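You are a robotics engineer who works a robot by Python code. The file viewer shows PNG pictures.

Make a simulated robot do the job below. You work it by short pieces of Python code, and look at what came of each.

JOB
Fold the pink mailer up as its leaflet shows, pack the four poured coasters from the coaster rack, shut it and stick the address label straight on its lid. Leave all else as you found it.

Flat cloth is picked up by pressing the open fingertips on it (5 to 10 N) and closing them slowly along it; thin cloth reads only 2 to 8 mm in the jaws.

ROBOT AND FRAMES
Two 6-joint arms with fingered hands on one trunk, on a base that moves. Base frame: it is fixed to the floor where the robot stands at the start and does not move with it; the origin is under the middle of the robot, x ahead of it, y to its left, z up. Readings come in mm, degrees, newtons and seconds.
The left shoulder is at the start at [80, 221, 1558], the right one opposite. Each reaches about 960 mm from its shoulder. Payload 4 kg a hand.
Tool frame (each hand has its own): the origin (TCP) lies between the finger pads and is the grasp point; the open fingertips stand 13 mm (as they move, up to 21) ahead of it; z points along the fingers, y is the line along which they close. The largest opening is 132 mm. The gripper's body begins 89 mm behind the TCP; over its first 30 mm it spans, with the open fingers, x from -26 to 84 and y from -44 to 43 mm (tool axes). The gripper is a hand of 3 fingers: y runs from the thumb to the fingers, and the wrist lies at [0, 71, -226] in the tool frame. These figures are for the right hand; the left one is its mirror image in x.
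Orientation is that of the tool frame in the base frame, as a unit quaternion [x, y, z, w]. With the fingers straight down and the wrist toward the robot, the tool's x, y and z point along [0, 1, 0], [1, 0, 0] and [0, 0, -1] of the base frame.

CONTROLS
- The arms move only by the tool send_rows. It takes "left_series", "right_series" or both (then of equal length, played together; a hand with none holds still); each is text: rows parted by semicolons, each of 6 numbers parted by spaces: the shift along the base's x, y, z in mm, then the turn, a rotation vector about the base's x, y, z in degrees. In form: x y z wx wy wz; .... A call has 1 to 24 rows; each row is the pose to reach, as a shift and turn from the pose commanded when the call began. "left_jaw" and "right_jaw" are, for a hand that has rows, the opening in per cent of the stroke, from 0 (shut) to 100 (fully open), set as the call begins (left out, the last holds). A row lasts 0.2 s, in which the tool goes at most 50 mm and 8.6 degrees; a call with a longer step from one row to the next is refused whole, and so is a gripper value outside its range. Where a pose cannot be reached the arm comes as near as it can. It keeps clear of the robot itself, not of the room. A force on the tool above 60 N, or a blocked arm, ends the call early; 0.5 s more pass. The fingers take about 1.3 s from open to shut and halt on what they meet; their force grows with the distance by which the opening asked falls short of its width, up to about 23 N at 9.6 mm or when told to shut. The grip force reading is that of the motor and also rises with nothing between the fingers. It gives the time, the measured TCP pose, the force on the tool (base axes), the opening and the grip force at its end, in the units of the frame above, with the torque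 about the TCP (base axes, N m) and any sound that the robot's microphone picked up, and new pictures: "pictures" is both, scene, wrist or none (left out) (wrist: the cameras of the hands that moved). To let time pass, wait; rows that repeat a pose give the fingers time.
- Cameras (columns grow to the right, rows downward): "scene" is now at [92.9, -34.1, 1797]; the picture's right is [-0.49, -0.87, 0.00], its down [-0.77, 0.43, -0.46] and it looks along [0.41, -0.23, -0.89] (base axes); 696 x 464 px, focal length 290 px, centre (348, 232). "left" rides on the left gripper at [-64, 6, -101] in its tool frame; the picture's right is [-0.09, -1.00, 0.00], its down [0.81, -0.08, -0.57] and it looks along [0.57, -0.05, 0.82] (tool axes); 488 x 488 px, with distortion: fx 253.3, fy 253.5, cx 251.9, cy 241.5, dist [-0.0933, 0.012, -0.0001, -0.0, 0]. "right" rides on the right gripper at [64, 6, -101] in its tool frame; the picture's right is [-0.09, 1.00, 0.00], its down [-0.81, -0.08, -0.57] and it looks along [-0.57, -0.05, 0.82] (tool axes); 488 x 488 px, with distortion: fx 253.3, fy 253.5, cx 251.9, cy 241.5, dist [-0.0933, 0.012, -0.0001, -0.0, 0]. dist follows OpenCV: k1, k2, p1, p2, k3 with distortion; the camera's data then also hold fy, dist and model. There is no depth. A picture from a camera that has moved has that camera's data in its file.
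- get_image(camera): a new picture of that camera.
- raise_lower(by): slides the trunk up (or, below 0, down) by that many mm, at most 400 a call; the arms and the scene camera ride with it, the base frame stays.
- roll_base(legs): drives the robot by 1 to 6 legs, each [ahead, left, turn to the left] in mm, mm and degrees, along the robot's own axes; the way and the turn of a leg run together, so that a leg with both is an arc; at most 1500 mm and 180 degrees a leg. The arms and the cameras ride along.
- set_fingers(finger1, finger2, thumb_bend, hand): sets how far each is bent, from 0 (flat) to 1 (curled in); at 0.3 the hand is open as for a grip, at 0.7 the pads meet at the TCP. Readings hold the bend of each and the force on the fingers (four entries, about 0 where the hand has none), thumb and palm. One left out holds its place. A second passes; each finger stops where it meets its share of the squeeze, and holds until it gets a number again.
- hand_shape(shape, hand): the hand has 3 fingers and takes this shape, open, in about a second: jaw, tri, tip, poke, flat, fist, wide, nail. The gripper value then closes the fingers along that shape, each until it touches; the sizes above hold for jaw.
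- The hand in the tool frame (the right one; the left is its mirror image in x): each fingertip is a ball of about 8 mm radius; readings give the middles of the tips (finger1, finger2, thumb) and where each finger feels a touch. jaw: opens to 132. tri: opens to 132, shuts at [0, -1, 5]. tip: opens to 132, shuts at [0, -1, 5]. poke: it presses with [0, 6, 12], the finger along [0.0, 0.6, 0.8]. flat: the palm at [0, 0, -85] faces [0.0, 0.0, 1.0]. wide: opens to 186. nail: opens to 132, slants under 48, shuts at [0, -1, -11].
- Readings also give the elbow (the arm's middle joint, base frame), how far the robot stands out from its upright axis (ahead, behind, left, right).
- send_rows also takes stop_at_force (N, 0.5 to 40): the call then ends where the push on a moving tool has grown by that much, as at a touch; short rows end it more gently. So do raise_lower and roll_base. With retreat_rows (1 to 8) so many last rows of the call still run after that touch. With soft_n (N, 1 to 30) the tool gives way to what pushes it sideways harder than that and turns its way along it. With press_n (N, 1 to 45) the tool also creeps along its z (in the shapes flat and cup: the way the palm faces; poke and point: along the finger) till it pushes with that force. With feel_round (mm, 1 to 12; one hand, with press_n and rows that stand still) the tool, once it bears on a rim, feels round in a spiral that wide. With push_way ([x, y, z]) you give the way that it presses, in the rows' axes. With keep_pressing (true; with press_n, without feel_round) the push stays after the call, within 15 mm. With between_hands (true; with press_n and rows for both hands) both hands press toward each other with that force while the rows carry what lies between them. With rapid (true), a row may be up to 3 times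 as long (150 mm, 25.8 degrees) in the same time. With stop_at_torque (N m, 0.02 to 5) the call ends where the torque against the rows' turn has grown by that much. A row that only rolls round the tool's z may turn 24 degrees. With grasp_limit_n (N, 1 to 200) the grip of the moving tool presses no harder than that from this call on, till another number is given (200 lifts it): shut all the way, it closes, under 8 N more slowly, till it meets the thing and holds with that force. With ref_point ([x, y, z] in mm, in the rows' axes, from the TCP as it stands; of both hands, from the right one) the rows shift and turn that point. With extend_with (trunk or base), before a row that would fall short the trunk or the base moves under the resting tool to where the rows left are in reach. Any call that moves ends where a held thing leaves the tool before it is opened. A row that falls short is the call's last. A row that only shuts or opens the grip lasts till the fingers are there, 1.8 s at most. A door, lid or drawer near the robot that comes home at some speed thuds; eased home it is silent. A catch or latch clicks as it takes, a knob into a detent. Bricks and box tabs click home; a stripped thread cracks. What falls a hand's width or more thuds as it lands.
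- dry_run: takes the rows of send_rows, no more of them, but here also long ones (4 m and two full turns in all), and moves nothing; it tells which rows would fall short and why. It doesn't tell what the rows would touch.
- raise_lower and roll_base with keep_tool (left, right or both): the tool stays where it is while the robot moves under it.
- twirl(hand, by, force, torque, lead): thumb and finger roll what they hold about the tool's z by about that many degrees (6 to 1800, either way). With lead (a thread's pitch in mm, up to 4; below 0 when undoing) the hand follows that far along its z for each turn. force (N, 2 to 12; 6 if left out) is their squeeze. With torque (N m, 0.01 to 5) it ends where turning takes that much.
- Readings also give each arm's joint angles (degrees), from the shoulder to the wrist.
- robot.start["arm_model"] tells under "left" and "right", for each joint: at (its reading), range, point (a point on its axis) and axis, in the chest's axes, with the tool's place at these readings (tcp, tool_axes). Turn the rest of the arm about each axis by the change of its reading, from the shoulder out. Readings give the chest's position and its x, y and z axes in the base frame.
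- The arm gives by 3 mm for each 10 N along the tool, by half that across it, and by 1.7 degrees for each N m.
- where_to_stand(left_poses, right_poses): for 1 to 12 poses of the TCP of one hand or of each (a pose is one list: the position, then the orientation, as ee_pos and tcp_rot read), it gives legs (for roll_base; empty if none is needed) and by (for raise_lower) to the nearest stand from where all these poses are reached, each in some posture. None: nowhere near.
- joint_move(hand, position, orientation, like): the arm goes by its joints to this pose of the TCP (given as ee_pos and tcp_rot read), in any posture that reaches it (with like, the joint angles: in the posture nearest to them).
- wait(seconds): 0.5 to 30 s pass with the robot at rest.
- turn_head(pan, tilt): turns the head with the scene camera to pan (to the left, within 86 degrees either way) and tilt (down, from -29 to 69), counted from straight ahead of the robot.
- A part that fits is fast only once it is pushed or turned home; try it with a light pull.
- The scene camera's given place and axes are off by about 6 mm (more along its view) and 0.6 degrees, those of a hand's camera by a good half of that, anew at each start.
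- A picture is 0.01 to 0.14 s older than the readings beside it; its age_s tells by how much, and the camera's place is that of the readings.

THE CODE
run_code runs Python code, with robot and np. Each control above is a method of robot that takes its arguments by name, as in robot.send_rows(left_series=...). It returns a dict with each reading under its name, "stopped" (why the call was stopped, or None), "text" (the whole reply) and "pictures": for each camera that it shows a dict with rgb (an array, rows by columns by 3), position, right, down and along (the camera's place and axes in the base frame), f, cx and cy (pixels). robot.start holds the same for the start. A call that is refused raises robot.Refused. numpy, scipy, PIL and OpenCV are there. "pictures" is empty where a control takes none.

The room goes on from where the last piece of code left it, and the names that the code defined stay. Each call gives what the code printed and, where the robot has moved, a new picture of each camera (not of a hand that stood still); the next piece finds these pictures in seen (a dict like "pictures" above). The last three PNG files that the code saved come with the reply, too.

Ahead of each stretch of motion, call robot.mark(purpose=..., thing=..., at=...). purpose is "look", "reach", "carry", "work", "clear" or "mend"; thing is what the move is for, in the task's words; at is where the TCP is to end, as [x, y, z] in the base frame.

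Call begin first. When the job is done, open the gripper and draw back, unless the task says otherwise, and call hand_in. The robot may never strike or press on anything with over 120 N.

Request:
begin()

```text
The code runs in /workdir/runs/start0.
clock: 0.0
left_ee_pos: [600.4, 219.3, 942.4]
left_tcp_rot: [0.707, 0.707, 0.0, 0.0]
left_force: [0.5, -0.2, 0.8]
left_moment: [0.0, 0.02, -0.03]
left_opening: 131.9
left_grip_force: 0.1
left_shape: jaw
left_bend: [0.3, 0.3, 0.3]
left_finger forces: [0.0, 0.0, 0.0, 0.0, 0.1, 0.1]
left_fingertips: [[-12.2, 74.5, 5.2], [12.3, 74.7, 5.3], [-0.5, -74.7, 3.8]]
left_joint angles: [0.0, 39.1, 0.0, 36.6, 0.0, -115.6, 0.0]
left_elbow: [344.6, 220.0, 1292.1]
right_ee_pos: [225.1, -621.1, 941.3]
right_tcp_rot: [0.707, 0.708, 0.0, 0.0]
right_force: [-0.2, 0.6, -0.2]
right_moment: [0.01, 0.0, -0.03]
right_opening: 131.8
right_grip_force: 0.0
right_shape: jaw
right_bend: [0.3, 0.3, 0.3]
right_finger forces: [0.1, 0.1, 0.0, 0.0, 0.0, 0.0]
right_fingertips: [[11.7, 74.9, 5.5], [-11.9, 73.7, 5.2], [0.6, -75.0, 3.6]]
right_joint angles: [61.9, 11.1, 0.0, 80.3, -36.7, -108.8, -68.7]
right_elbow: [136.0, -319.1, 1195.4]
trunk travel left (down, up): [-811.0, 29.0]
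robot x, y, heading: [-4.6, -3.0, 0.1]
stands out: [726.0, 290.0, 291.0, 672.0]
chest position: [3.0, -1.0, 1558.6]
chest axes: [[1.0, 0.0, -0.0024], [0.0, 1.0, 0.0009], [0.0024, -0.0009, 1.0]]
head pan, tilt: [-29.1, 62.2]
at 0 s; pictures: scene, right, left
```

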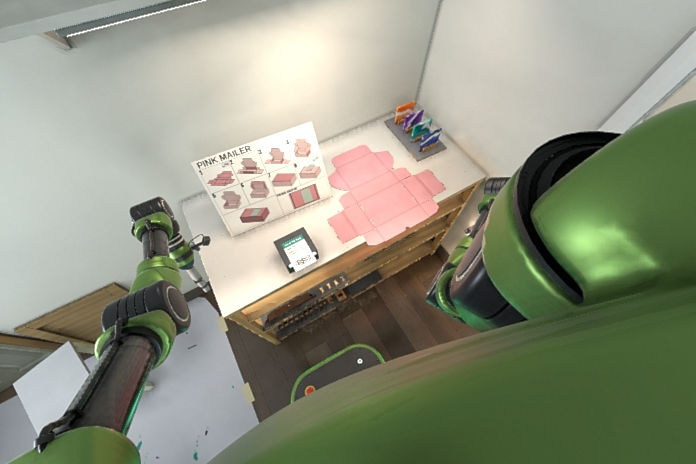

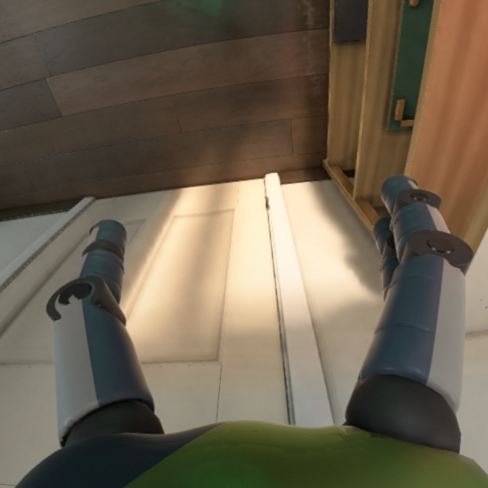

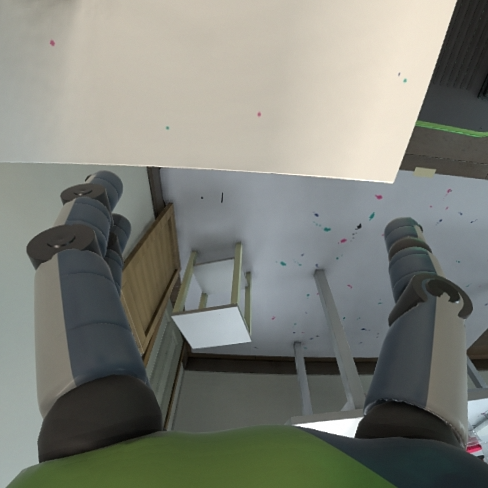

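```python
from PIL import Image
import cv2, json
s=robot.start
print(s.keys())
p=s['pictures']['scene']
print({k:v for k,v in p.items() if k!='rgb'})
print(s['arm_model'])
im=Image.fromarray(p['rgb'])
im.crop((180,110,340,250)).resize((1280,1120),Image.LANCZOS).save('a.png')
im.crop((260,90,500,290)).resize((1200,1000),Image.LANCZOS).save('b.png')
import os; print(os.getcwd(), os.listdir('.'))
```

```text
dict_keys(['stopped', 'text', 'clock', 'left_ee_pos', 'left_tcp_rot', 'left_force', 'left_moment', 'left_opening', 'left_grip_force', 'left_shape', 'left_bend', 'left_finger forces', 'left_fingertips', 'left_joint angles', 'left_elbow', 'right_ee_pos', 'right_tcp_rot', 'right_force', 'right_moment', 'right_opening', 'right_grip_force', 'right_shape', 'right_bend', 'right_finger forces', 'right_fingertips', 'right_joint angles', 'right_elbow', 'trunk travel left (down, up)', 'robot x, y, heading', 'stands out', 'chest position', 'chest axes', 'head pan, tilt', 'pictures', 'arm_model'])
{'position': array([  92.9,  -34.1, 1797. ]), 'right': array([-4.857e-01, -8.741e-01,  4.000e-04]), 'down': array([-0.774 ,  0.4299, -0.4648]), 'along': array([ 0.4062, -0.2261, -0.8854]), 'f': 290.1, 'cx': 348.0, 'cy': 232.0, 'age_s': 0.044}
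{'left': {'at': [0.01, 39.1, 0.0, 36.59, 0.02, -115.59, 0.04], 'range': [[-107.0, 107.0], [-66.0, 124.0], [0.0, 0.0], [2.0, 147.0], [-164.0, 164.0], [-115.0, 115.0], [-172.0, 172.0]], 'point': [[76.0, 222.4, 103.7], [76.2, 222.3, 0.1], [147.4, 222.2, -87.0], [342.8, 222.1, -266.3], [439.7, 222.0, -329.9], [665.2, 222.0, -386.8], [620.4, 221.9, -440.6]], 'axis': [[-0.0024, 0.0009, 1.0], [0.0002, -1.0, 0.0009], [0.0, 0.0, 0.0], [0.0002, -1.0, 0.0009], [-0.9696, 0.0001, 0.2447], [0.0002, -1.0, 0.0012], [0.6395, 0.0011, 0.7688]], 'slides': [False, False, False, False, False, False, False], 'tcp': [595.4, 221.8, -612.7], 'tool_axes': [[-0.0008, 1.0, -0.0008], [1.0, 0.0008, 0.0043], [0.0043, -0.0008, -1.0]]}, 'right': {'at': [61.92, 11.13, 0.0, 80.34, -36.72, -108.76, -68.67], 'range': [[-107.0, 107.0], [-66.0, 124.0], [0.0, 0.0], [2.0, 147.0], [-164.0, 164.0], [-115.0, 115.0], [-172.0, 172.0]], 'point': [[76.0, -219.3, 104.1], [76.2, -219.4, 0.5], [86.7, -238.7, -109.8], [128.7, -316.4, -359.9], [180.7, -413.9, -394.8], [290.1, -619.0, -388.4], [245.3, -619.1, -442.2]], 'axis': [[0.0024, -0.0009, -1.0], [-0.8823, -0.4706, -0.0017], [0.0, 0.0, 0.0], [-0.8823, -0.4706, -0.0017], [0.4704, -0.882, 0.0276], [-0.7159, -0.3631, 0.5963], [-0.6398, -0.0008, -0.7686]], 'slides': [False, False, False, False, False, False, False], 'tcp': [220.3, -619.2, -614.2], 'tool_axes': [[0.0, 1.0, -0.001], [1.0, 0.0, 0.0039], [0.0039, -0.001, -1.0]]}}
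/workdir/runs/start0 ['now.json', '.link', '.new', 'a.png', '.mark', '.shown', 'printed.txt', 'pics', 'b.png']
at 0 s; pictures: a.png, b.png
```

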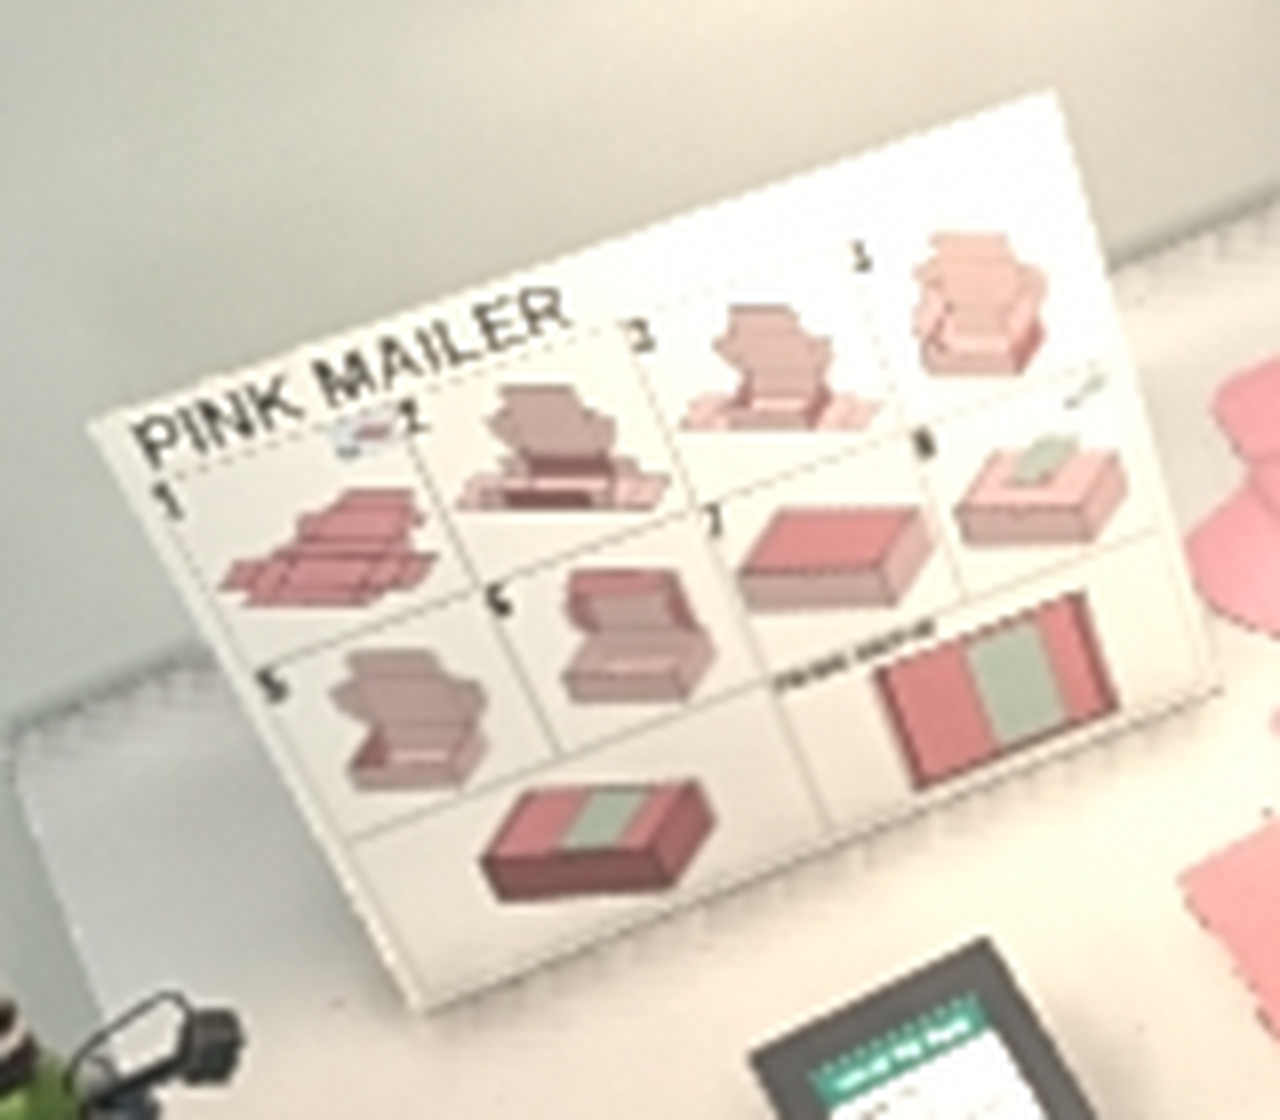

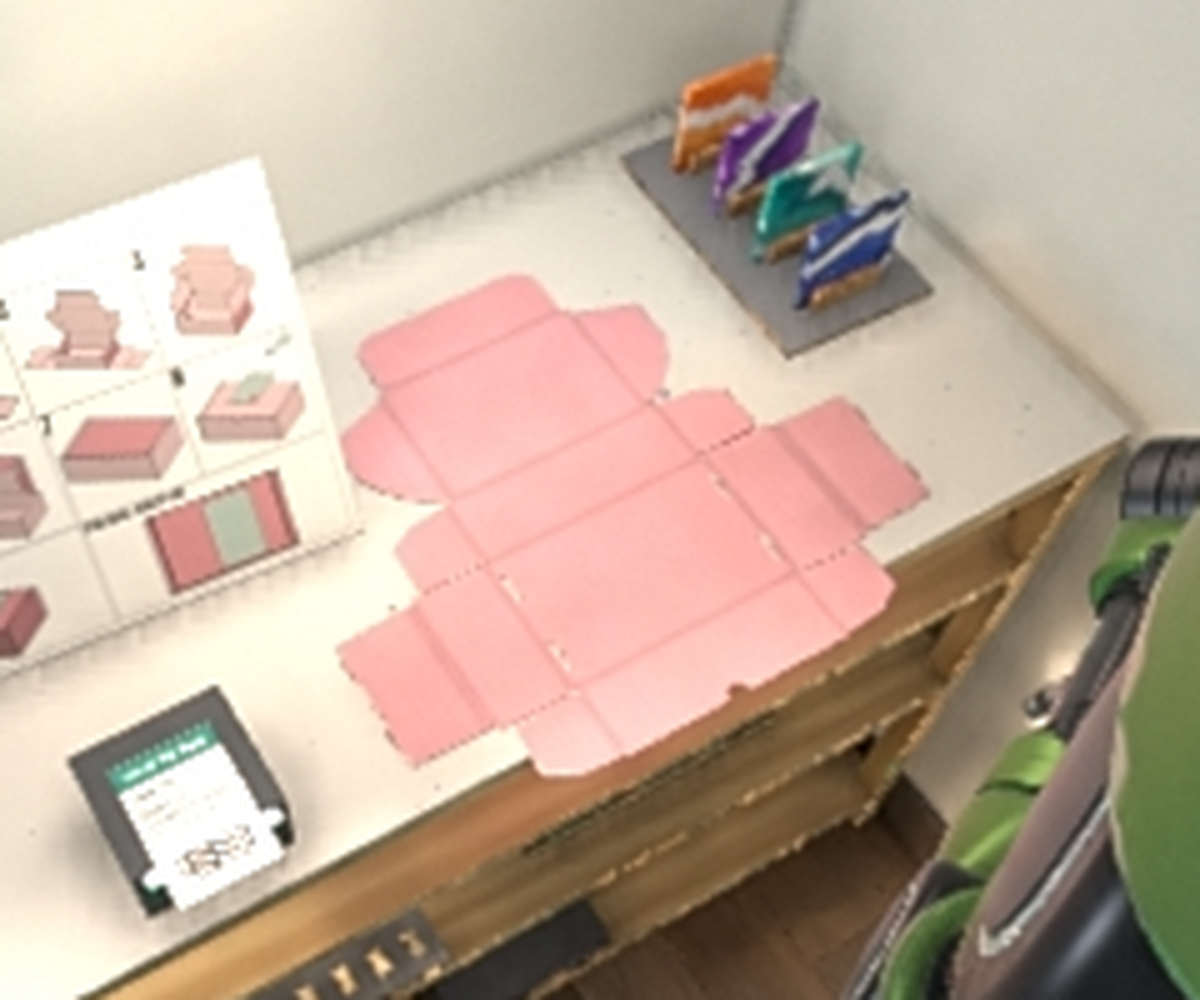

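```python
from scipy.spatial.transform import Rotation as R
def ray(p,u,v):
    if 'dist' in p and p['dist'] is not None:
        K=np.array([[p['f'],0,p['cx']],[0,p.get('fy',p['f']),p['cy']],[0,0,1.]])
        x,y=cv2.undistortPointsIter(np.array([[[u,v]]],float),K,np.array(p['dist'],float),None,None,(3,100,1e-9))[0,0]
    else:
        x=(u-p['cx'])/p['f'];y=(v-p['cy'])/p['f']
    d=np.array(p['along'])+x*np.array(p['right'])+y*np.array(p['down'])
    return np.array(p['position'],float),d/np.linalg.norm(d)
def onz(p,u,v,z):
    o,d=ray(p,u,v); return o+d*(z-o[2])/d[2]
def proj(p,P):
    P=np.atleast_2d(np.array(P,float))-np.array(p['position'])
    z=P@np.array(p['along']);x=P@np.array(p['right'])/z;y=P@np.array(p['down'])/z
    if 'dist' in p and p['dist'] is not None:
        k1,k2,p1,p2,k3=p['dist'];r2=x*x+y*y;g=1+k1*r2+k2*r2*r2+k3*r2**3
        x,y=x*g+2*p1*x*y+p2*(r2+2*x*x),y*g+p1*(r2+2*y*y)+2*p2*x*y
    return np.stack([p['cx']+p['f']*x,p['cy']+p.get('fy',p['f'])*y],1)
def tri(*obs):
    A=np.zeros((3,3));b=np.zeros(3);rs=[]
    for p,u,v in obs:
        o,d=ray(p,u,v);M=np.eye(3)-np.outer(d,d);A+=M;b+=M@o;rs.append((o,M))
    X=np.linalg.solve(A,b)
    return X,[round(float(np.linalg.norm(M@(X-o))),1) for o,M in rs]
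np.set_printoptions(precision=1,suppress=True)
P0=s['pictures']
print({k:v for k,v in P0['left'].items() if k!='rgb'})
print(tri((P0['scene'],223,317),(P0['left'],393,182)))
def crop(p,box,k,name,grid=None):
    im=Image.fromarray(p['rgb']).crop(box).resize((int((box[2]-box[0])*k),int((box[3]-box[1])*k)),Image.BICUBIC)
    if grid:
        from PIL import ImageDraw
        d=ImageDraw.Draw(im)
        for x in range(-(-box[0]//grid)*grid,box[2],grid):
            X=(x-box[0]+.5)*k; d.line([X,0,X,8],fill=(0,0,255)); d.text((X+2,8),str(x),fill=(0,0,255))
        for y in range(-(-box[1]//grid)*grid,box[3],grid):
            Y=(y-box[1]+.5)*k; d.line([0,Y,8,Y],fill=(0,0,255)); d.text((10,Y-4),str(y),fill=(0,0,255))
    im.save(name)
crop(P0['scene'],(160,180,340,350),6,'a.png',10)
print(os.listdir('pics')); print(open('now.json').read()[:600])
```

```text
{'position': array([ 605.4,  155.5, 1044. ]), 'right': array([-1. , -0.1,  0. ]), 'down': array([-0.1,  0.8,  0.6]), 'along': array([-0.1,  0.6, -0.8]), 'f': 253.3, 'cx': 251.9, 'cy': 241.5, 'fy': 253.5, 'dist': array([-0.1,  0. , -0. , -0. ,  0. ]), 'model': 'radial', 'age_s': 0.036}
(array([463.8, 229.9, 822. ]), [0.2, 0.2])
['001_scene.png', '001_right.png', '000_scene.png', '000_left.json', '001_right.json', '000_left.png', '000_scene.json', '000_right.png', '001_left.png', '001_left.json', '001_scene.json', '000_right.json']
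{"scene": "pics/001_scene", "right": "pics/001_right", "left": "pics/001_left"}
at 0 s; pictures: a.png
```

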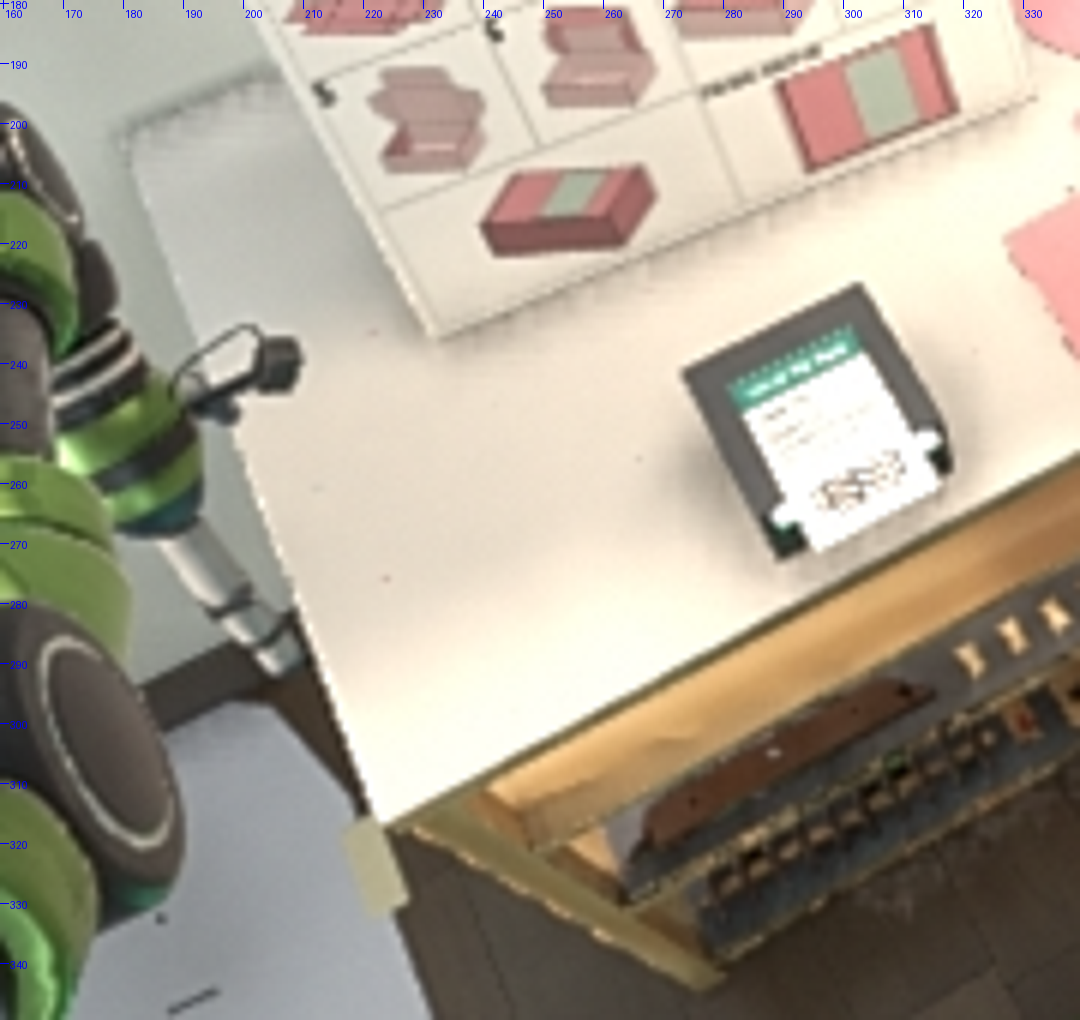

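```python
from PIL import ImageDraw
def ortho(p,z,xr,yr,k,name=None,grid=50):
    # image: up=+x, left=+y
    H=int((xr[1]-xr[0])*k);W=int((yr[1]-yr[0])*k)
    xs=xr[1]-(np.arange(H)+.5)/k; ys=yr[1]-(np.arange(W)+.5)/k
    X,Y=np.meshgrid(xs,ys,indexing='ij')
    uv=proj(p,np.stack([X.ravel(),Y.ravel(),np.full(X.size,z)],1)).astype(np.float32)
    img=cv2.remap(p['rgb'],uv[:,0].reshape(H,W),uv[:,1].reshape(H,W),cv2.INTER_CUBIC)
    im=Image.fromarray(img)
    if grid:
        d=ImageDraw.Draw(im,'RGBA')
        for x in range(-(-int(xr[0])//grid)*grid,int(xr[1]),grid):
            Yp=(xr[1]-x)*k; d.line([0,Yp,W,Yp],fill=(0,0,255,50)); d.text((2,Yp-10),str(x),fill=(0,0,255))
        for y in range(-(-int(yr[0])//grid)*grid,int(yr[1]),grid):
            Xp=(yr[1]-y)*k; d.line([Xp,0,Xp,H],fill=(0,0,255,50)); d.text((Xp+2,2),str(y),fill=(0,0,255))
    if name: im.save(name)
    return im
ortho(P0['scene'],822,(350,1050),(-1000,300),1.2,'a.png')
ortho(P0['scene'],822,(380,900),(-800,-150),2.2,'b.png')
```

```text
at 0 s; pictures: a.png, b.png
```

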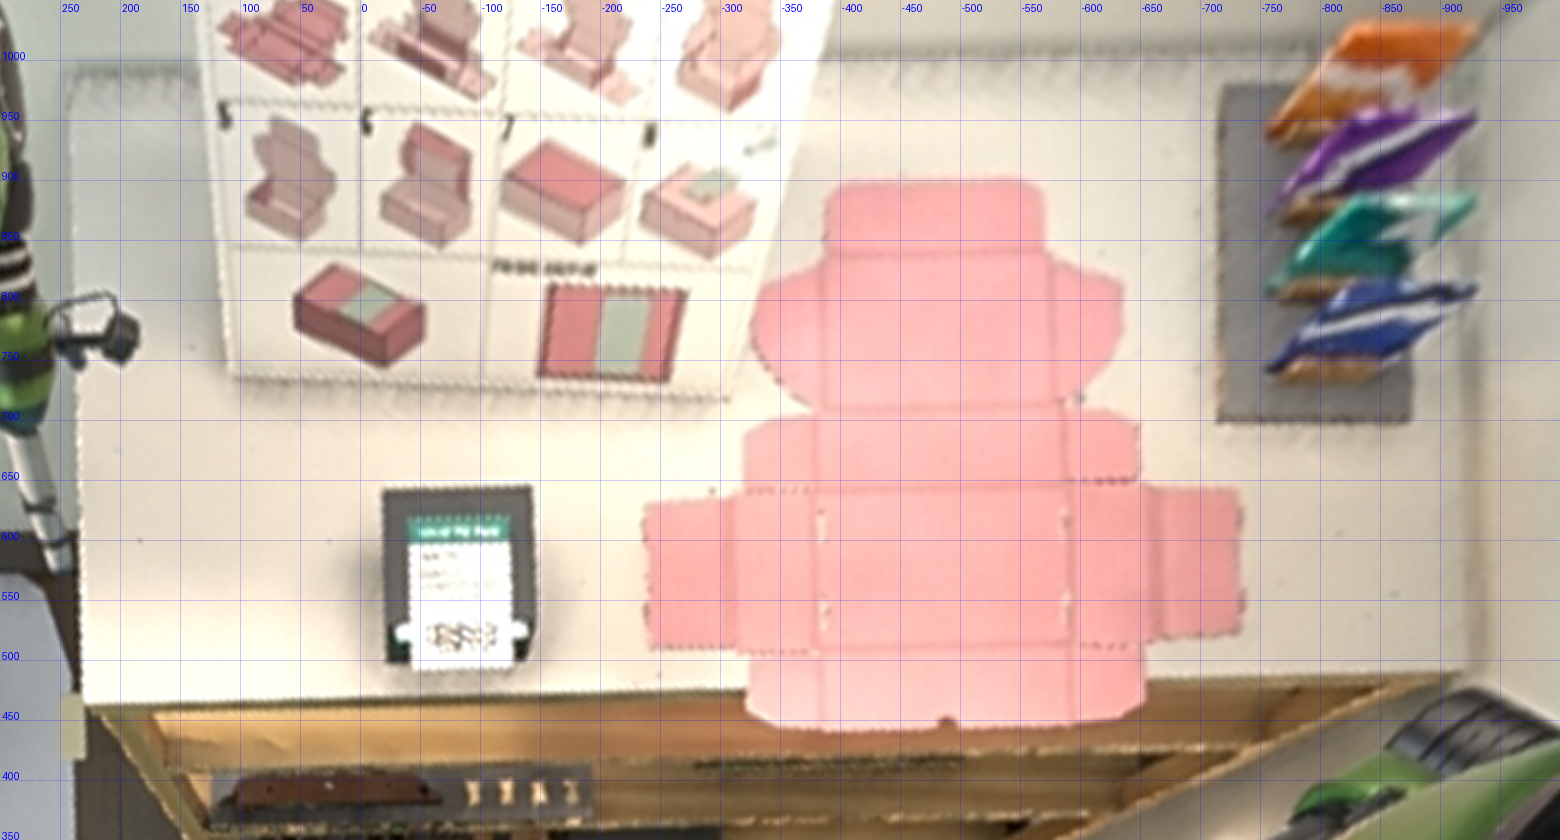

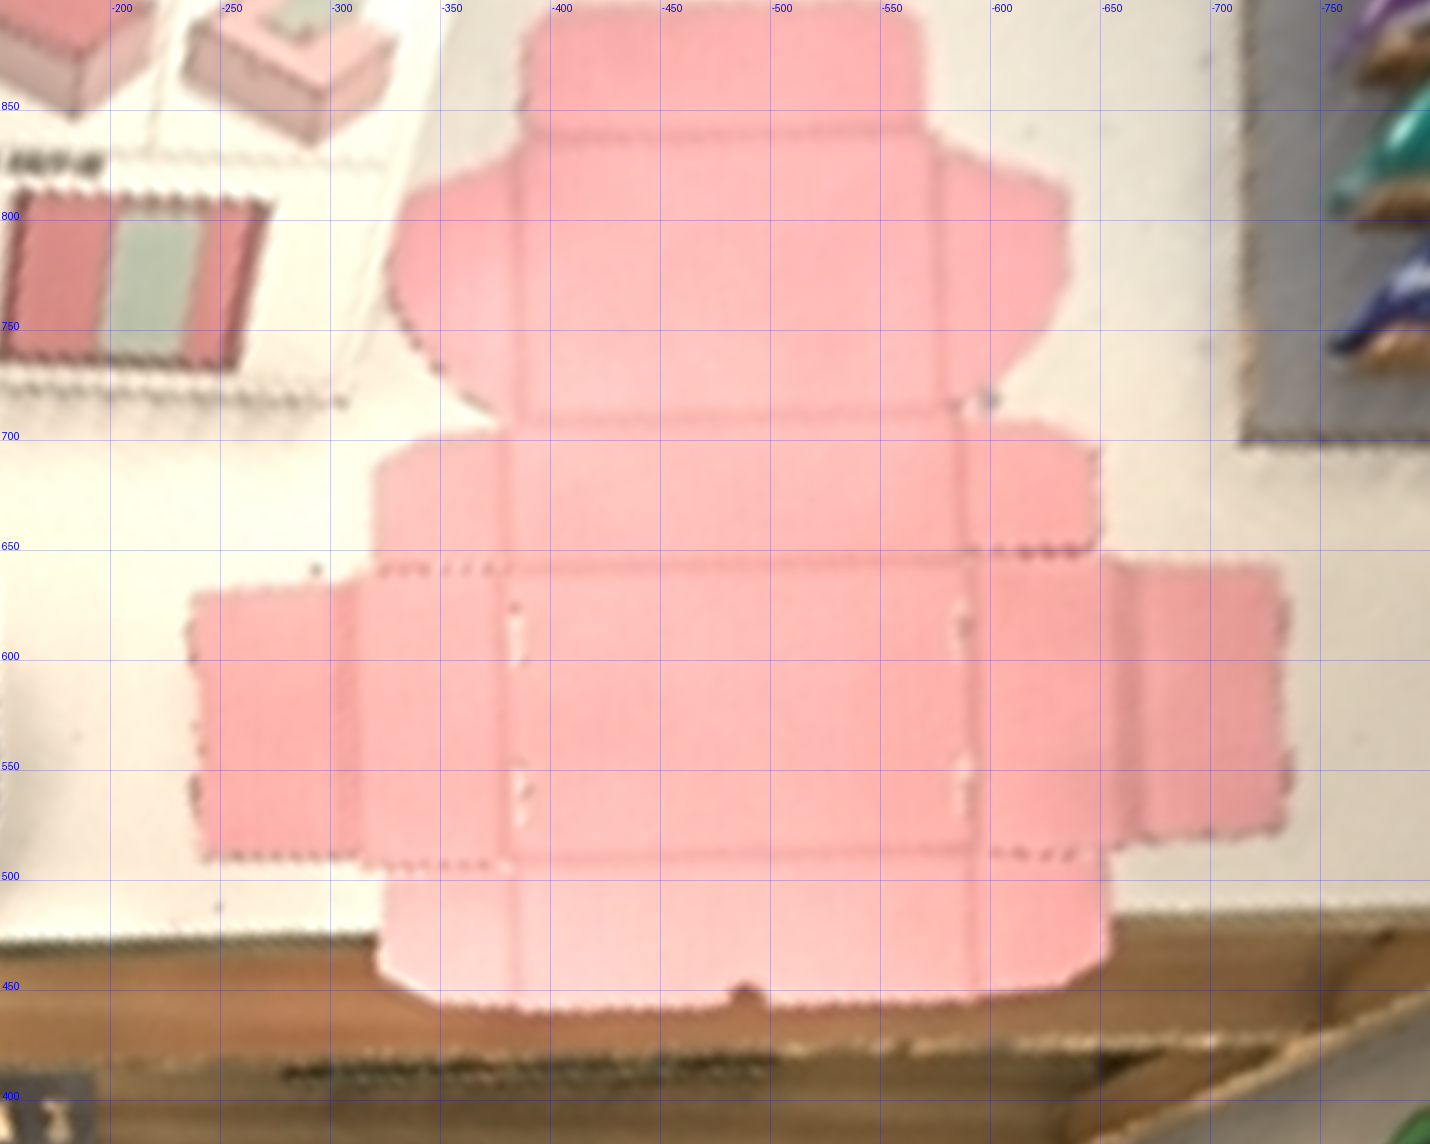

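```python
from scipy.optimize import least_squares
AM=s['arm_model']
def fk_chest(hand,q):
    m=AM[hand]; Rm=np.eye(3); t=np.zeros(3); pts=[]
    for i in range(7):
        p=np.array(m['point'][i]); pts.append(Rm@p+t)
        a=np.array(m['axis'][i],float)
        if np.linalg.norm(a)<.5: continue
        Ri=R.from_rotvec(a/np.linalg.norm(a)*np.radians(q[i]-m['at'][i])).as_matrix()
        t=t+Rm@(p-Ri@p); Rm=Rm@Ri
    return Rm@np.array(m['tcp'])+t, Rm@np.array(m['tool_axes']).T, np.array(pts)
IDX=[0,1,3,4,5,6]
def ik(hand,pos,Rt,chest,q0=None,n=12,allsol=False):
    m=AM[hand]; lo=np.array([m['range'][i][0] for i in IDX]);hi=np.array([m['range'][i][1] for i in IDX])
    pos=np.array(pos,float)-np.array(chest)
    def f(x):
        q=np.zeros(7);q[IDX]=x;p,Rm,_=fk_chest(hand,q)
        return np.r_[p-pos,R.from_matrix(Rm@Rt.T).as_rotvec()*200]
    rng=np.random.default_rng(0);sols=[]
    starts=[np.clip(np.array(q0)[IDX],lo+.1,hi-.1)] if q0 is not None else [np.r_[0,20,70,rng.uniform(lo[3:],hi[3:])] for _ in range(n)]
    for x0 in starts:
        r=least_squares(f,x0,bounds=(lo,hi),x_scale=10,max_nfev=60)
        q=np.zeros(7);q[IDX]=r.x;e=np.linalg.norm(r.fun)
        if not any(np.abs(q-s_[1]).max()<3 for s_ in sols): sols.append((e,q))
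    sols.sort(key=lambda a:a[0])
    return [a for a in sols if a[0]<2] if allsol else sols[0]
def ori(z,y):
    z=np.array(z,float);z/=np.linalg.norm(z);y=np.array(y,float);y-=z*(y@z);y/=np.linalg.norm(y)
    return np.stack([np.cross(y,z),y,z],1)
for uv in [(330,180),(200,189),(100,198),(10,222)]: print(onz(P0['right'],*uv,0))
for uv in [(292,400),(300,378),(352,345),(380,355)]: print('base',onz(P0['scene'],*uv,250),onz(P0['scene'],*uv,350))
for dz in (0,-150,-300):
  for nm,y in dict(yfwd=[1,0,0],yback=[-1,0,0],yleft=[0,1,0],yright=[0,-1,0]).items():
    for hand in ('left',):
        so=ik(hand,[577,0,835],ori([0,0,-1],y),[3,0,1558+dz],allsol=True,n=8)
        print(dz,nm,hand,[a[1].round() for a in so])
```

```text
[ 531.7 -990.1    0. ]
[ -38.7 -980.4    0. ]
[-515.5 -973.2    0. ]
[-1079.3 -1043.8     0. ]
base [162.2 222.6 250. ] [157.7 206.  350. ]
base [227.  152.3 250. ] [218.3 140.3 350. ]
base [ 235.1 -136.7  250. ] [ 225.9 -130.   350. ]
base [ 127.9 -234.5  250. ] [ 125.6 -221.6  350. ]
0 yfwd left []
0 yback left [array([-28.,  23.,   0.,  45., 149.,  35.,  48.]), array([ -28.,   23.,    0.,   45.,  -31.,  -35., -132.])]
0 yleft left [array([-17.,  37.,   0.,  18.,  49., -54.,  78.]), array([ -17.,   37.,    0.,   19., -131.,   54., -102.]), array([ -17.,   43.,    0.,    6., -127.,   50., -109.])]
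0 yright left []
-150 yfwd left []
-150 yback left [array([-27.,  15.,   0.,  81., 160.,  62.,  31.]), array([ -27.,   15.,    0.,   81.,  -20.,  -62., -149.])]
-150 yleft left [array([ -17.,   22.,    0.,   72., -142.,   82.,  -74.]), array([-17.,  22.,   0.,  72.,  38., -82., 106.])]
-150 yright left [array([-30.,  33.,   0.,  54., 145., 107., 116.]), array([ -30.,   33.,    0.,   54.,  -35., -107.,  -64.])]
-300 yfwd left []
-300 yback left [array([ -27.,   20.,    0.,  100.,  -17.,  -84., -156.]), array([-27.,  20.,   0., 100., 163.,  84.,  24.])]
-300 yleft left [array([ -17.,   26.,    0.,   91.,   39., -101.,  120.]), array([ -17.,   26.,    0.,   91., -141.,  101.,  -60.])]
-300 yright left []
at 0 s; pictures: none, as the robot has not moved
```

```python
from scipy.spatial.transform import Slerp
last=s
CMD={}
def meas(h,r=None):
    r=r or last
    return np.array(r[h+'_ee_pos'],float),R.from_quat(r[h+'_tcp_rot']).as_matrix()
def sync(*hs):
    for h in hs or ('left','right'): CMD[h]=meas(h)
sync()
def rot(ax,deg): 
    ax=np.array(ax,float); return R.from_rotvec(ax/np.linalg.norm(ax)*np.radians(deg)).as_matrix()
def ang(A,B): return np.degrees(np.linalg.norm(R.from_matrix(A@B.T).as_rotvec()))
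def dense(start,wps,step=40,astep=7.5):
    """waypoints (pos,R[,step]) -> poses with limited steps"""
    out=[];p0,R0=start
    for w in wps:
        p1=np.array(w[0],float) if w[0] is not None else p0;R1=w[1] if w[1] is not None else R0
        st=w[2] if len(w)>2 else step
        n=max(1,int(np.ceil(max(np.linalg.norm(p1-p0)/st,ang(R1,R0)/astep)-1e-6)))
        sl=Slerp([0,1],R.from_matrix([R0,R1]))
        for i in range(1,n+1): out.append((p0+(p1-p0)*i/n,sl(i/n).as_matrix()))
        p0,R0=p1,R1
    return out
def series(start,poses):
    return '; '.join(' '.join('%.2f'%v for v in np.r_[p-start[0],np.degrees(R.from_matrix(Rm@start[1].T).as_rotvec())]) for p,Rm in poses)
def stretch(start,poses,n):
    if len(poses)==n: return poses
    al=[start]+poses;ts=np.linspace(0,len(poses),n+1)[1:]
    sl=Slerp(np.arange(len(al)),R.from_matrix([a[1] for a in al]));Ps=np.array([a[0] for a in al])
    return [(np.array([np.interp(t,np.arange(len(al)),Ps[:,k]) for k in range(3)]),sl(t).as_matrix()) for t in ts]
def show(r=None,hs=('left','right')):
    r=r or last
    for h in hs:
        p,Rm=meas(h,r)
        print(h,'pos',p,'z',np.round(Rm[:,2],2).tolist(),'y',np.round(Rm[:,1],2).tolist(),'F',r[h+'_force'],'open',r[h+'_opening'],'grip',r[h+'_grip_force'],'ff',r[h+'_finger forces'],'q',np.round(r[h+'_joint angles']).tolist())
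    ex=[l for l in r['text'].split('\n') if not l.startswith(('left_','right_','chest','trunk travel','robot x','stands out','head pan','clock'))]
    print('t',r['clock'],'stopped',r['stopped'],ex)
def go(left=None,right=None,step=40,astep=7.5,lj=None,rj=None,dry=False,quiet=False,match=True,**kw):
    global last
    P={}
    for h,w in (('left',left),('right',right)):
        if w is not None: P[h]=dense(CMD[h],w,step,astep)
    n=max(len(v) for v in P.values())
    for h in P: P[h]=stretch(CMD[h],P[h],n) if match else P[h]+[P[h][-1]]*(n-len(P[h]))
    if dry:
        k=int(np.ceil(n/24)); a={h+'_series':series(CMD[h],P[h][::-1][::k][::-1]) for h in P}
        print(robot.dry_run(**a)['text']); return
    nch=int(np.ceil(n/24)); sz=int(np.ceil(n/nch))
    for i in range(0,n,sz):
        a={h+'_series':series(CMD[h],P[h][i:i+sz]) for h in P}
        if i==0:
            if lj is not None:a['left_jaw']=lj
            if rj is not None:a['right_jaw']=rj
        last=robot.send_rows(**a,**kw)
        if last['stopped'] or 'press_n' in kw or 'soft_n' in kw:
            sync(*P)
            if last['stopped']: break
        else:
            for h in P: CMD[h]=P[h][i:i+sz][-1]
    if not quiet: show(hs=list(P))
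    return last
def pic(c):
    r=robot.get_image(camera=c); return r['pictures'][c]
def avgpic(c,n=4):
    ps=[pic(c) for _ in range(n)];p=dict(ps[0]);p['rgb']=np.mean([a['rgb'] for a in ps],0).round().astype(np.uint8);return p
def chest(): return np.array(last['chest position'])
def checkpath(h,wps,ch=None,q0=None,start=None,verbose=True):
    q=np.array(q0 if q0 is not None else last[h+'_joint angles'],float);ch=chest() if ch is None else ch;worst=0;Q=[]
    for p,Rm in dense(start or CMD[h],wps):
        e,q=ik(h,p,Rm,ch,q0=q);worst=max(worst,e);Q.append(q)
    Q=np.array(Q)
    if verbose: print(h,'worst',round(worst,1),'end q',q.round(),'min',Q.min(0).round(),'max',Q.max(0).round())
    return worst,q
sn=lambda d:np.sin(np.radians(d)); cs=lambda d:np.cos(np.radians(d))
RL=ori([sn(25),0,-cs(25)],[0,-1,0]); RR=ori([sn(25),0,-cs(25)],[0,1,0])
wl=[([570,350,1065],RL)]; wr=[([400,-450,1000],ori([sn(10),0,-cs(10)],[1,.6,0])),([480,-200,1020],RR)]
checkpath('left',wl);checkpath('right',wr)
go(wl,wr,dry=True)
# finger geometry from the right wrist picture
p=P0['right'];pt,Rt=meas('right')
def tool_on_x(u,v,x):
    o,d=ray(p,u,v);o=Rt.T@(o-pt);d=Rt.T@d;return o+d*(x-o[0])/d[0]
for nm,u,v,x in [('th tip',110,232,0),('th j3',102,250,9),('th j2',73,296,12),('th base',110,440,0),('f tip',399,190,12),('f j3',416,197,21),('f j2',438,246,24),('f base',410,420,12)]: print(nm,tool_on_x(u,v,x))
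```

```text
left worst 19.7 end q [  8.   4.   0. 106. -37. -81. -93.] min [  -1.    4.    0.   37.  -41. -115.  -93.] max [  8.  39.   0. 106.  -6. -81.  -6.]
right worst 0.0 end q [-17.  -9.   0. 113. -45. -92. -70.] min [ -17.  -10.    0.   85.  -45. -113.  -70.] max [ 58.   9.   0. 113. -32. -92. -69.]
left hand would fall short: row 1, 2, 3, 4, 5, 6, 7, 8, 9, 10, 11, 12, 13, 14, 15, 16 (row 1: joint 5 at its end (1 is at the shoulder); short by 11.0 mm and 5.0 degrees; another posture of the arm reaches the last pose; with extend_with the robot looks for a place from which the rows are in reach)
left fingertips at the last pose, as now bent (base frame): [[559.0, 278.0, 1057.0], [581.0, 278.0, 1067.0], [570.0, 427.0, 1063.0]]
right fingertips at the last pose, as now bent (base frame): [[470.0, -125.0, 1012.0], [492.0, -125.0, 1022.0], [480.0, -274.0, 1017.0]]
th tip [  0.  -76.8  11.3]
th j3 [  9.  -61.8 -18.7]
th j2 [ 12.  -55.8 -47.9]
th base [  0.  -32.4 -83.5]
f tip [12.  71.5  7.8]
f j3 [ 21.   63.7 -17.6]
f j2 [ 24.   50.8 -50.9]
f base [ 12.   30.3 -85.1]
at 0 s; pictures: scene
```

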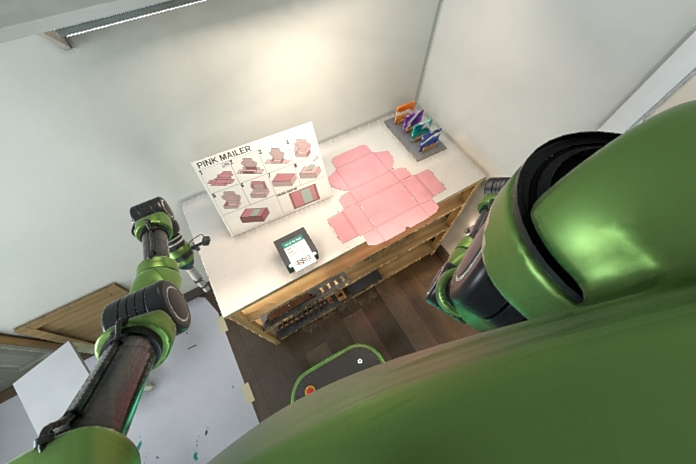

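```python
wl=[([600,250,965],ori([sn(18),0,-cs(18)],[1,-.4,0])),([570,350,1065],RL)]
w,_=checkpath('left',wl)
if w<3:
    robot.mark(purpose='reach',thing='pink mailer (arms in, cameras toward leaflet and mailer)',at=[580,-670,1020])
    go(wl,wr,step=45,astep=8)
    last=robot.roll_base(legs=[[100,-465,0]]); sync(); show(); print(last['robot x, y, heading'],last['stands out'])
    last=robot.turn_head(pan=0,tilt=62)
```

```text
left worst 4.5 end q [  8.   4.   0. 106. -37. -81. -93.] min [  -0.    4.    0.   44.  -38. -115.  -93.] max [  8.  35.   0. 106.  -4. -81.  -6.]
at 0 s; pictures: none, as the robot has not moved
```

```python
wl=[([600,235,950],ori([sn(12),0,-cs(12)],[1,-.15,0])),([570,350,1065],RL)]
w,_=checkpath('left',wl)
robot.mark(purpose='reach',thing='pink mailer (arms in, cameras toward leaflet and mailer)',at=[580,-670,1020])
go(wl,wr,step=45,astep=8)
last=robot.roll_base(legs=[[100,-465,0]]); sync(); show(); print(last['robot x, y, heading'],last['stands out'])
last=robot.turn_head(pan=0,tilt=62)
```

```text
left worst 3.0 end q [  8.   4.   0. 106. -37. -81. -93.] min [  -0.    4.    0.   48.  -39. -115.  -93.] max [  8.  33.   0. 106.  -3. -81.  -5.]
left pos [600.8 221.7 942.8] z [0.01, 0.01, -1.0] y [1.0, -0.01, 0.01] F [-0.1, -0.5, 0.2] open 131.9 grip 0.0 ff [0.0, 0.0, 0.1, 0.0, 0.0, 0.1] q [0.0, 38.0, 0.0, 38.0, -0.0, -116.0, -0.0]
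right pos [ 252.3 -592.   951.3] z [0.03, -0.01, -1.0] y [1.0, 0.09, 0.03] F [-0.6, -0.4, -0.7] open 131.8 grip 0.1 ff [0.0, 0.1, 0.1, 0.0, 0.0, 0.0] q [57.0, 8.0, 0.0, 87.0, -36.0, -110.0, -70.0]
t 1.8 stopped None ['left hand out of reach, approached as far as the arm can: row 1 (row 1: joint 5 at its end (1 is at the shoulder); short by 7.0 mm and 6.0 degrees)', "left joints allow a turn about the tool's z of: [170.0, -170.0]", "right joints allow a turn about the tool's z of: [10.0, -100.0]"]
left pos [ 671.4 -113.   941. ] z [0.01, 0.01, -1.0] y [1.0, -0.01, 0.01] F [1.0, -0.2, -0.4] open 131.9 grip 0.1 ff [0.0, 0.0, 0.1, 0.0, 0.1, 0.0] q [-0.0, 38.0, 0.0, 38.0, -0.0, -116.0, -0.0]
right pos [ 324.5 -925.5  951.5] z [0.03, -0.01, -1.0] y [1.0, 0.09, 0.03] F [-0.2, 1.4, -0.3] open 131.8 grip 0.1 ff [0.0, 0.0, 0.0, 0.0, 0.0, 0.5] q [57.0, 8.0, 0.0, 87.0, -36.0, -110.0, -70.0]
t 9.6 stopped stopped in leg 1: the robot was blocked (the scanner: something stands in an arm's way); the commanded pose is now the measured one ['the right wrist leant on something, up to 4 N', 'stops so far: 1', "stopped in leg 1: the robot was blocked (the scanner: something stands in an arm's way); the commanded pose is now the measured one"]
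[73.2, -331.9, -0.0] [724.0, 290.0, 291.0, 640.0]
at 11 s; pictures: scene, right, left
```

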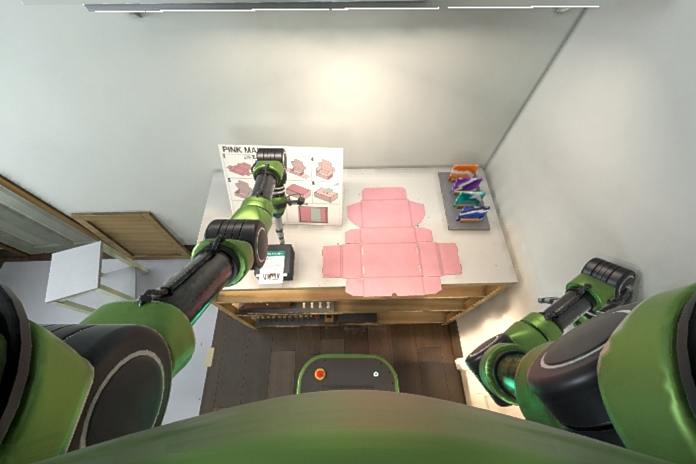

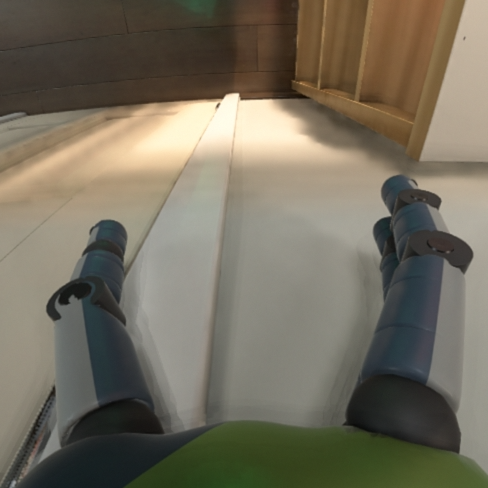

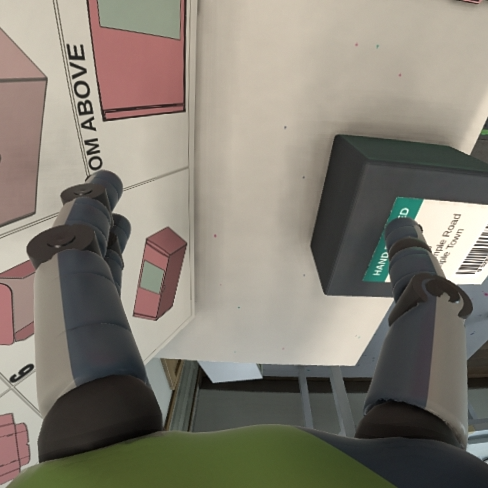

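```python
P1=dict(seen)
def go(left=None,right=None,step=40,astep=7.5,lj=None,rj=None,dry=False,quiet=False,match=True,check=True,**kw):
    global last
    P={}
    for h,w in (('left',left),('right',right)):
        if w is not None: P[h]=dense(CMD[h],w,step,astep)
    n=max(len(v) for v in P.values())
    for h in P: P[h]=stretch(CMD[h],P[h],n) if match else P[h]+[P[h][-1]]*(n-len(P[h]))
    if dry or check:
        k=int(np.ceil(n/24)); a={h+'_series':series(CMD[h],P[h][::-1][::k][::-1]) for h in P}
        tx=robot.dry_run(**a)['text']
        if dry: print(tx); return 'short' not in tx
        if 'short' in tx: raise RuntimeError('dry run: '+tx)
    nch=int(np.ceil(n/24)); sz=int(np.ceil(n/nch))
    for i in range(0,n,sz):
        a={h+'_series':series(CMD[h],P[h][i:i+sz]) for h in P}
        if i==0:
            if lj is not None:a['left_jaw']=lj
            if rj is not None:a['right_jaw']=rj
        last=robot.send_rows(**a,**kw)
        if 'out of reach' in last['text']:
            sync(*P); show(hs=list(P)); raise RuntimeError('fell short')
        if last['stopped']:
            sync(*P)
            if 'stop_at_force' not in kw and 'stop_at_torque' not in kw:
                show(hs=list(P)); raise RuntimeError('stopped: '+str(last['stopped']))
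            break
        elif 'press_n' in kw or 'soft_n' in kw: sync(*P)
        else:
            for h in P: CMD[h]=P[h][i:i+sz][-1]
    if not quiet: show(hs=list(P))
    return last
sync()
print(tri((P0['scene'],191,162.5),(P1['scene'],219,145)),tri((P0['scene'],311.5,121.5),(P1['scene'],343.5,148)),tri((P0['scene'],332,196),(P1['scene'],342,225)))
for nm,w in dict(a=[([685,-113,945],ori([sn(5),0,-cs(5)],[1,-.12,0])),([680,-110,960],ori([sn(12),0,-cs(12)],[1,-.5,0])),([650,-95,1065],RL)],
                 b=[([680,-113,940],ori([sn(2),0,-cs(2)],[1,-.14,0])),([660,-110,945],ori([sn(6),0,-cs(6)],[1,-.7,0])),([650,-95,1065],RL)]).items():
    checkpath('left',w); go(w,None,dry=True)
wr=[([420,-800,1000],ori([sn(10),0,-cs(10)],[1,.6,0])),([540,-540,1020],RR)]
go(None,wr,dry=True)
ortho(P1['scene'],822,(400,1000),(-950,0),1.6,'a.png')
```

```text
(array([ 891.8,  100.4, 1071.7]), [1.0, 1.0]) (array([ 872.7, -320. , 1073.7]), [1.1, 1.1]) (array([ 729.1, -311.2,  804.5]), [1.6, 1.6])
left worst 0.0 end q [ -8.   5.   0. 105. -43. -91. -81.] min [  -8.    5.    0.   38.  -43. -114.  -81.] max [ -1.  38.   0. 105.  -2. -91.  -3.]
every row is in reach
left fingertips at the last pose, as now bent (base frame): [[640.0, -167.0, 1058.0], [662.0, -167.0, 1068.0], [651.0, -18.0, 1064.0]]
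left worst 0.0 end q [ -8.   5.   0. 105. -43. -91. -81.] min [  -8.    5.    0.   34.  -43. -114.  -81.] max [ -1.  40.   0. 105.  -3. -91.  -4.]
every row is in reach
left fingertips at the last pose, as now bent (base frame): [[640.0, -167.0, 1058.0], [662.0, -167.0, 1068.0], [651.0, -18.0, 1064.0]]
every row is in reach
right fingertips at the last pose, as now bent (base frame): [[531.0, -466.0, 1010.0], [553.0, -466.0, 1021.0], [541.0, -615.0, 1016.0]]
at 11 s; pictures: scene, a.png
```

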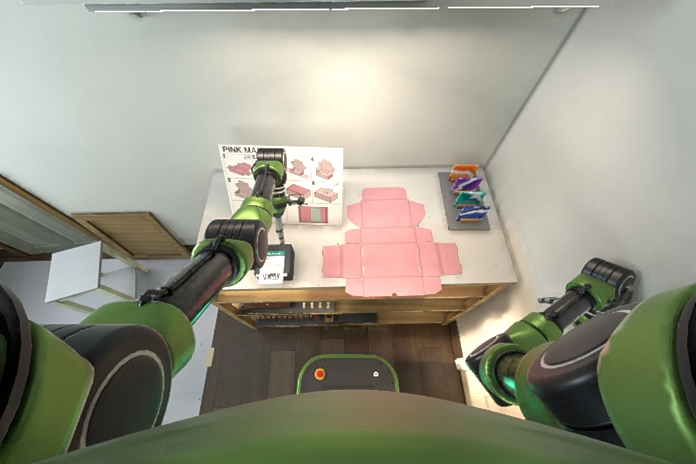

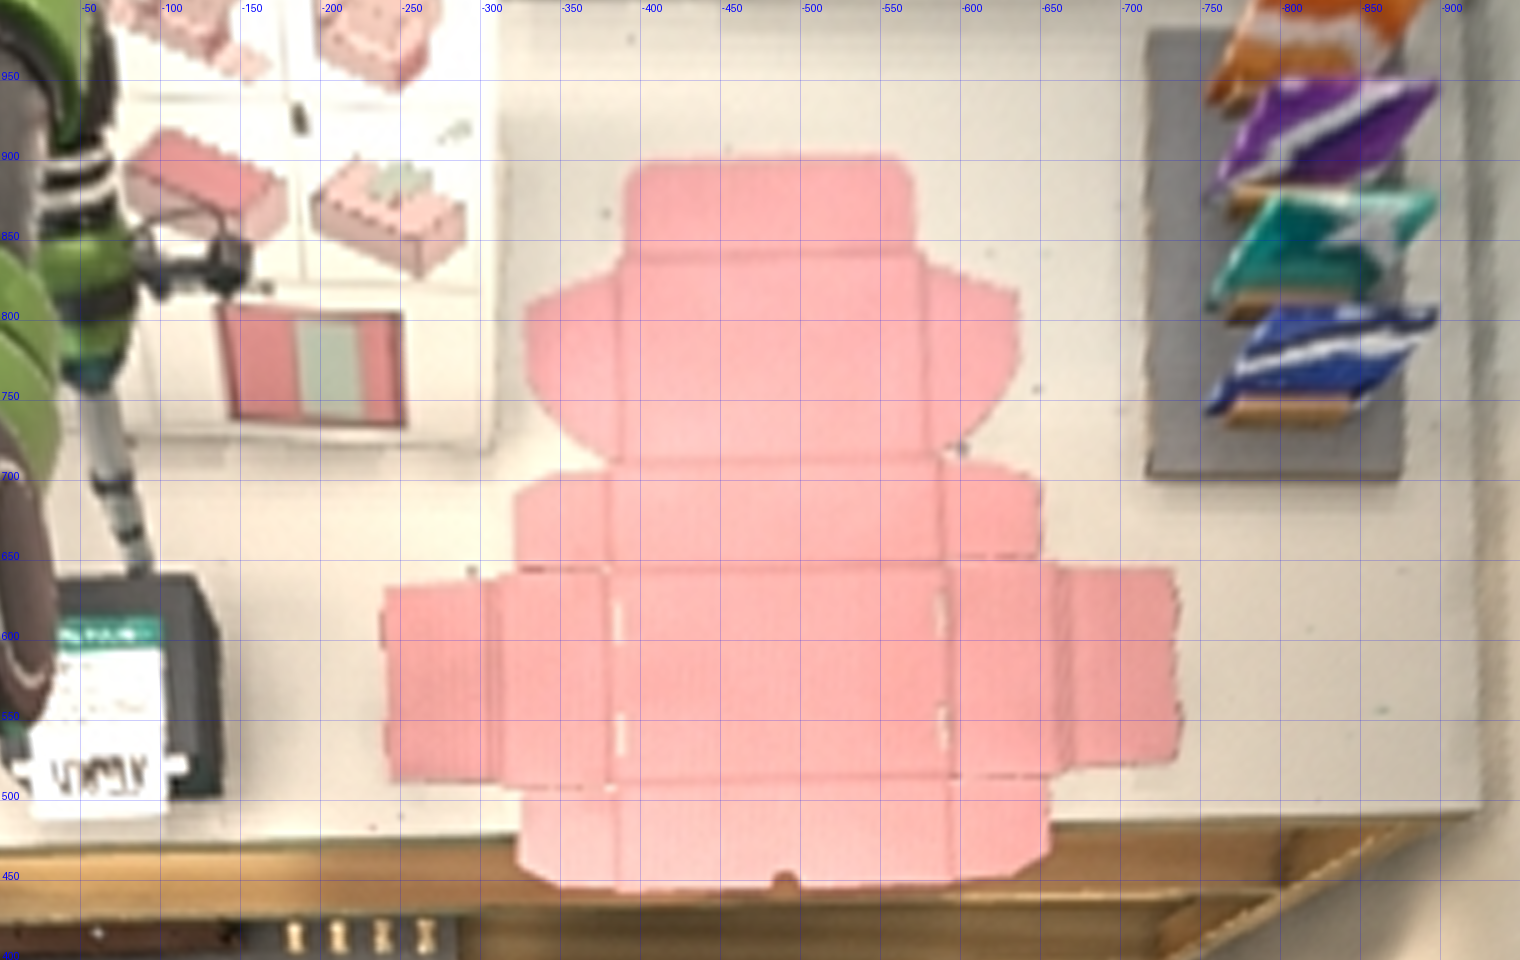

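```python
wl=[([680,-113,940],ori([sn(2),0,-cs(2)],[1,-.14,0])),([660,-110,945],ori([sn(6),0,-cs(6)],[1,-.7,0])),([670,-105,1050],RL)]
robot.mark(purpose='mend',thing='right hand off the wall, toward the pink mailer; left camera to the leaflet',at=[540,-520,1000])
go(wl,[([420,-800,1000],ori([sn(10),0,-cs(10)],[1,.6,0])),([540,-520,1000],RR)],step=45,astep=8)
pl=avgpic('left');pr=avgpic('right')
crop(pl,(0,0,488,488),3,'a.png');crop(pr,(0,0,488,488),3,'b.png')
```

```text
left pos [ 668.4 -102.2 1053.2] z [0.43, 0.0, -0.9] y [-0.0, -1.0, -0.0] F [0.2, 0.5, 0.1] open 131.9 grip 0.0 ff [0.1, 0.0, 0.1, 0.0, 0.2, 0.0] q [-8.0, 7.0, 0.0, 100.0, -43.0, -89.0, -79.0]
right pos [ 539.  -518.9 1001.1] z [0.42, 0.0, -0.91] y [-0.0, 1.0, -0.0] F [0.2, 0.3, 0.1] open 131.8 grip 0.1 ff [0.0, 0.0, 0.0, 0.0, 0.0, 0.0] q [-20.0, -11.0, 0.0, 111.0, -46.0, -92.0, -66.0]
t 14.8 stopped None ["left joints allow a turn about the tool's z of: [80.0, -40.0]", "right joints allow a turn about the tool's z of: [50.0, -90.0]", 'stops so far: 1']
at 15 s; pictures: scene, right, left, a.png, b.png
```

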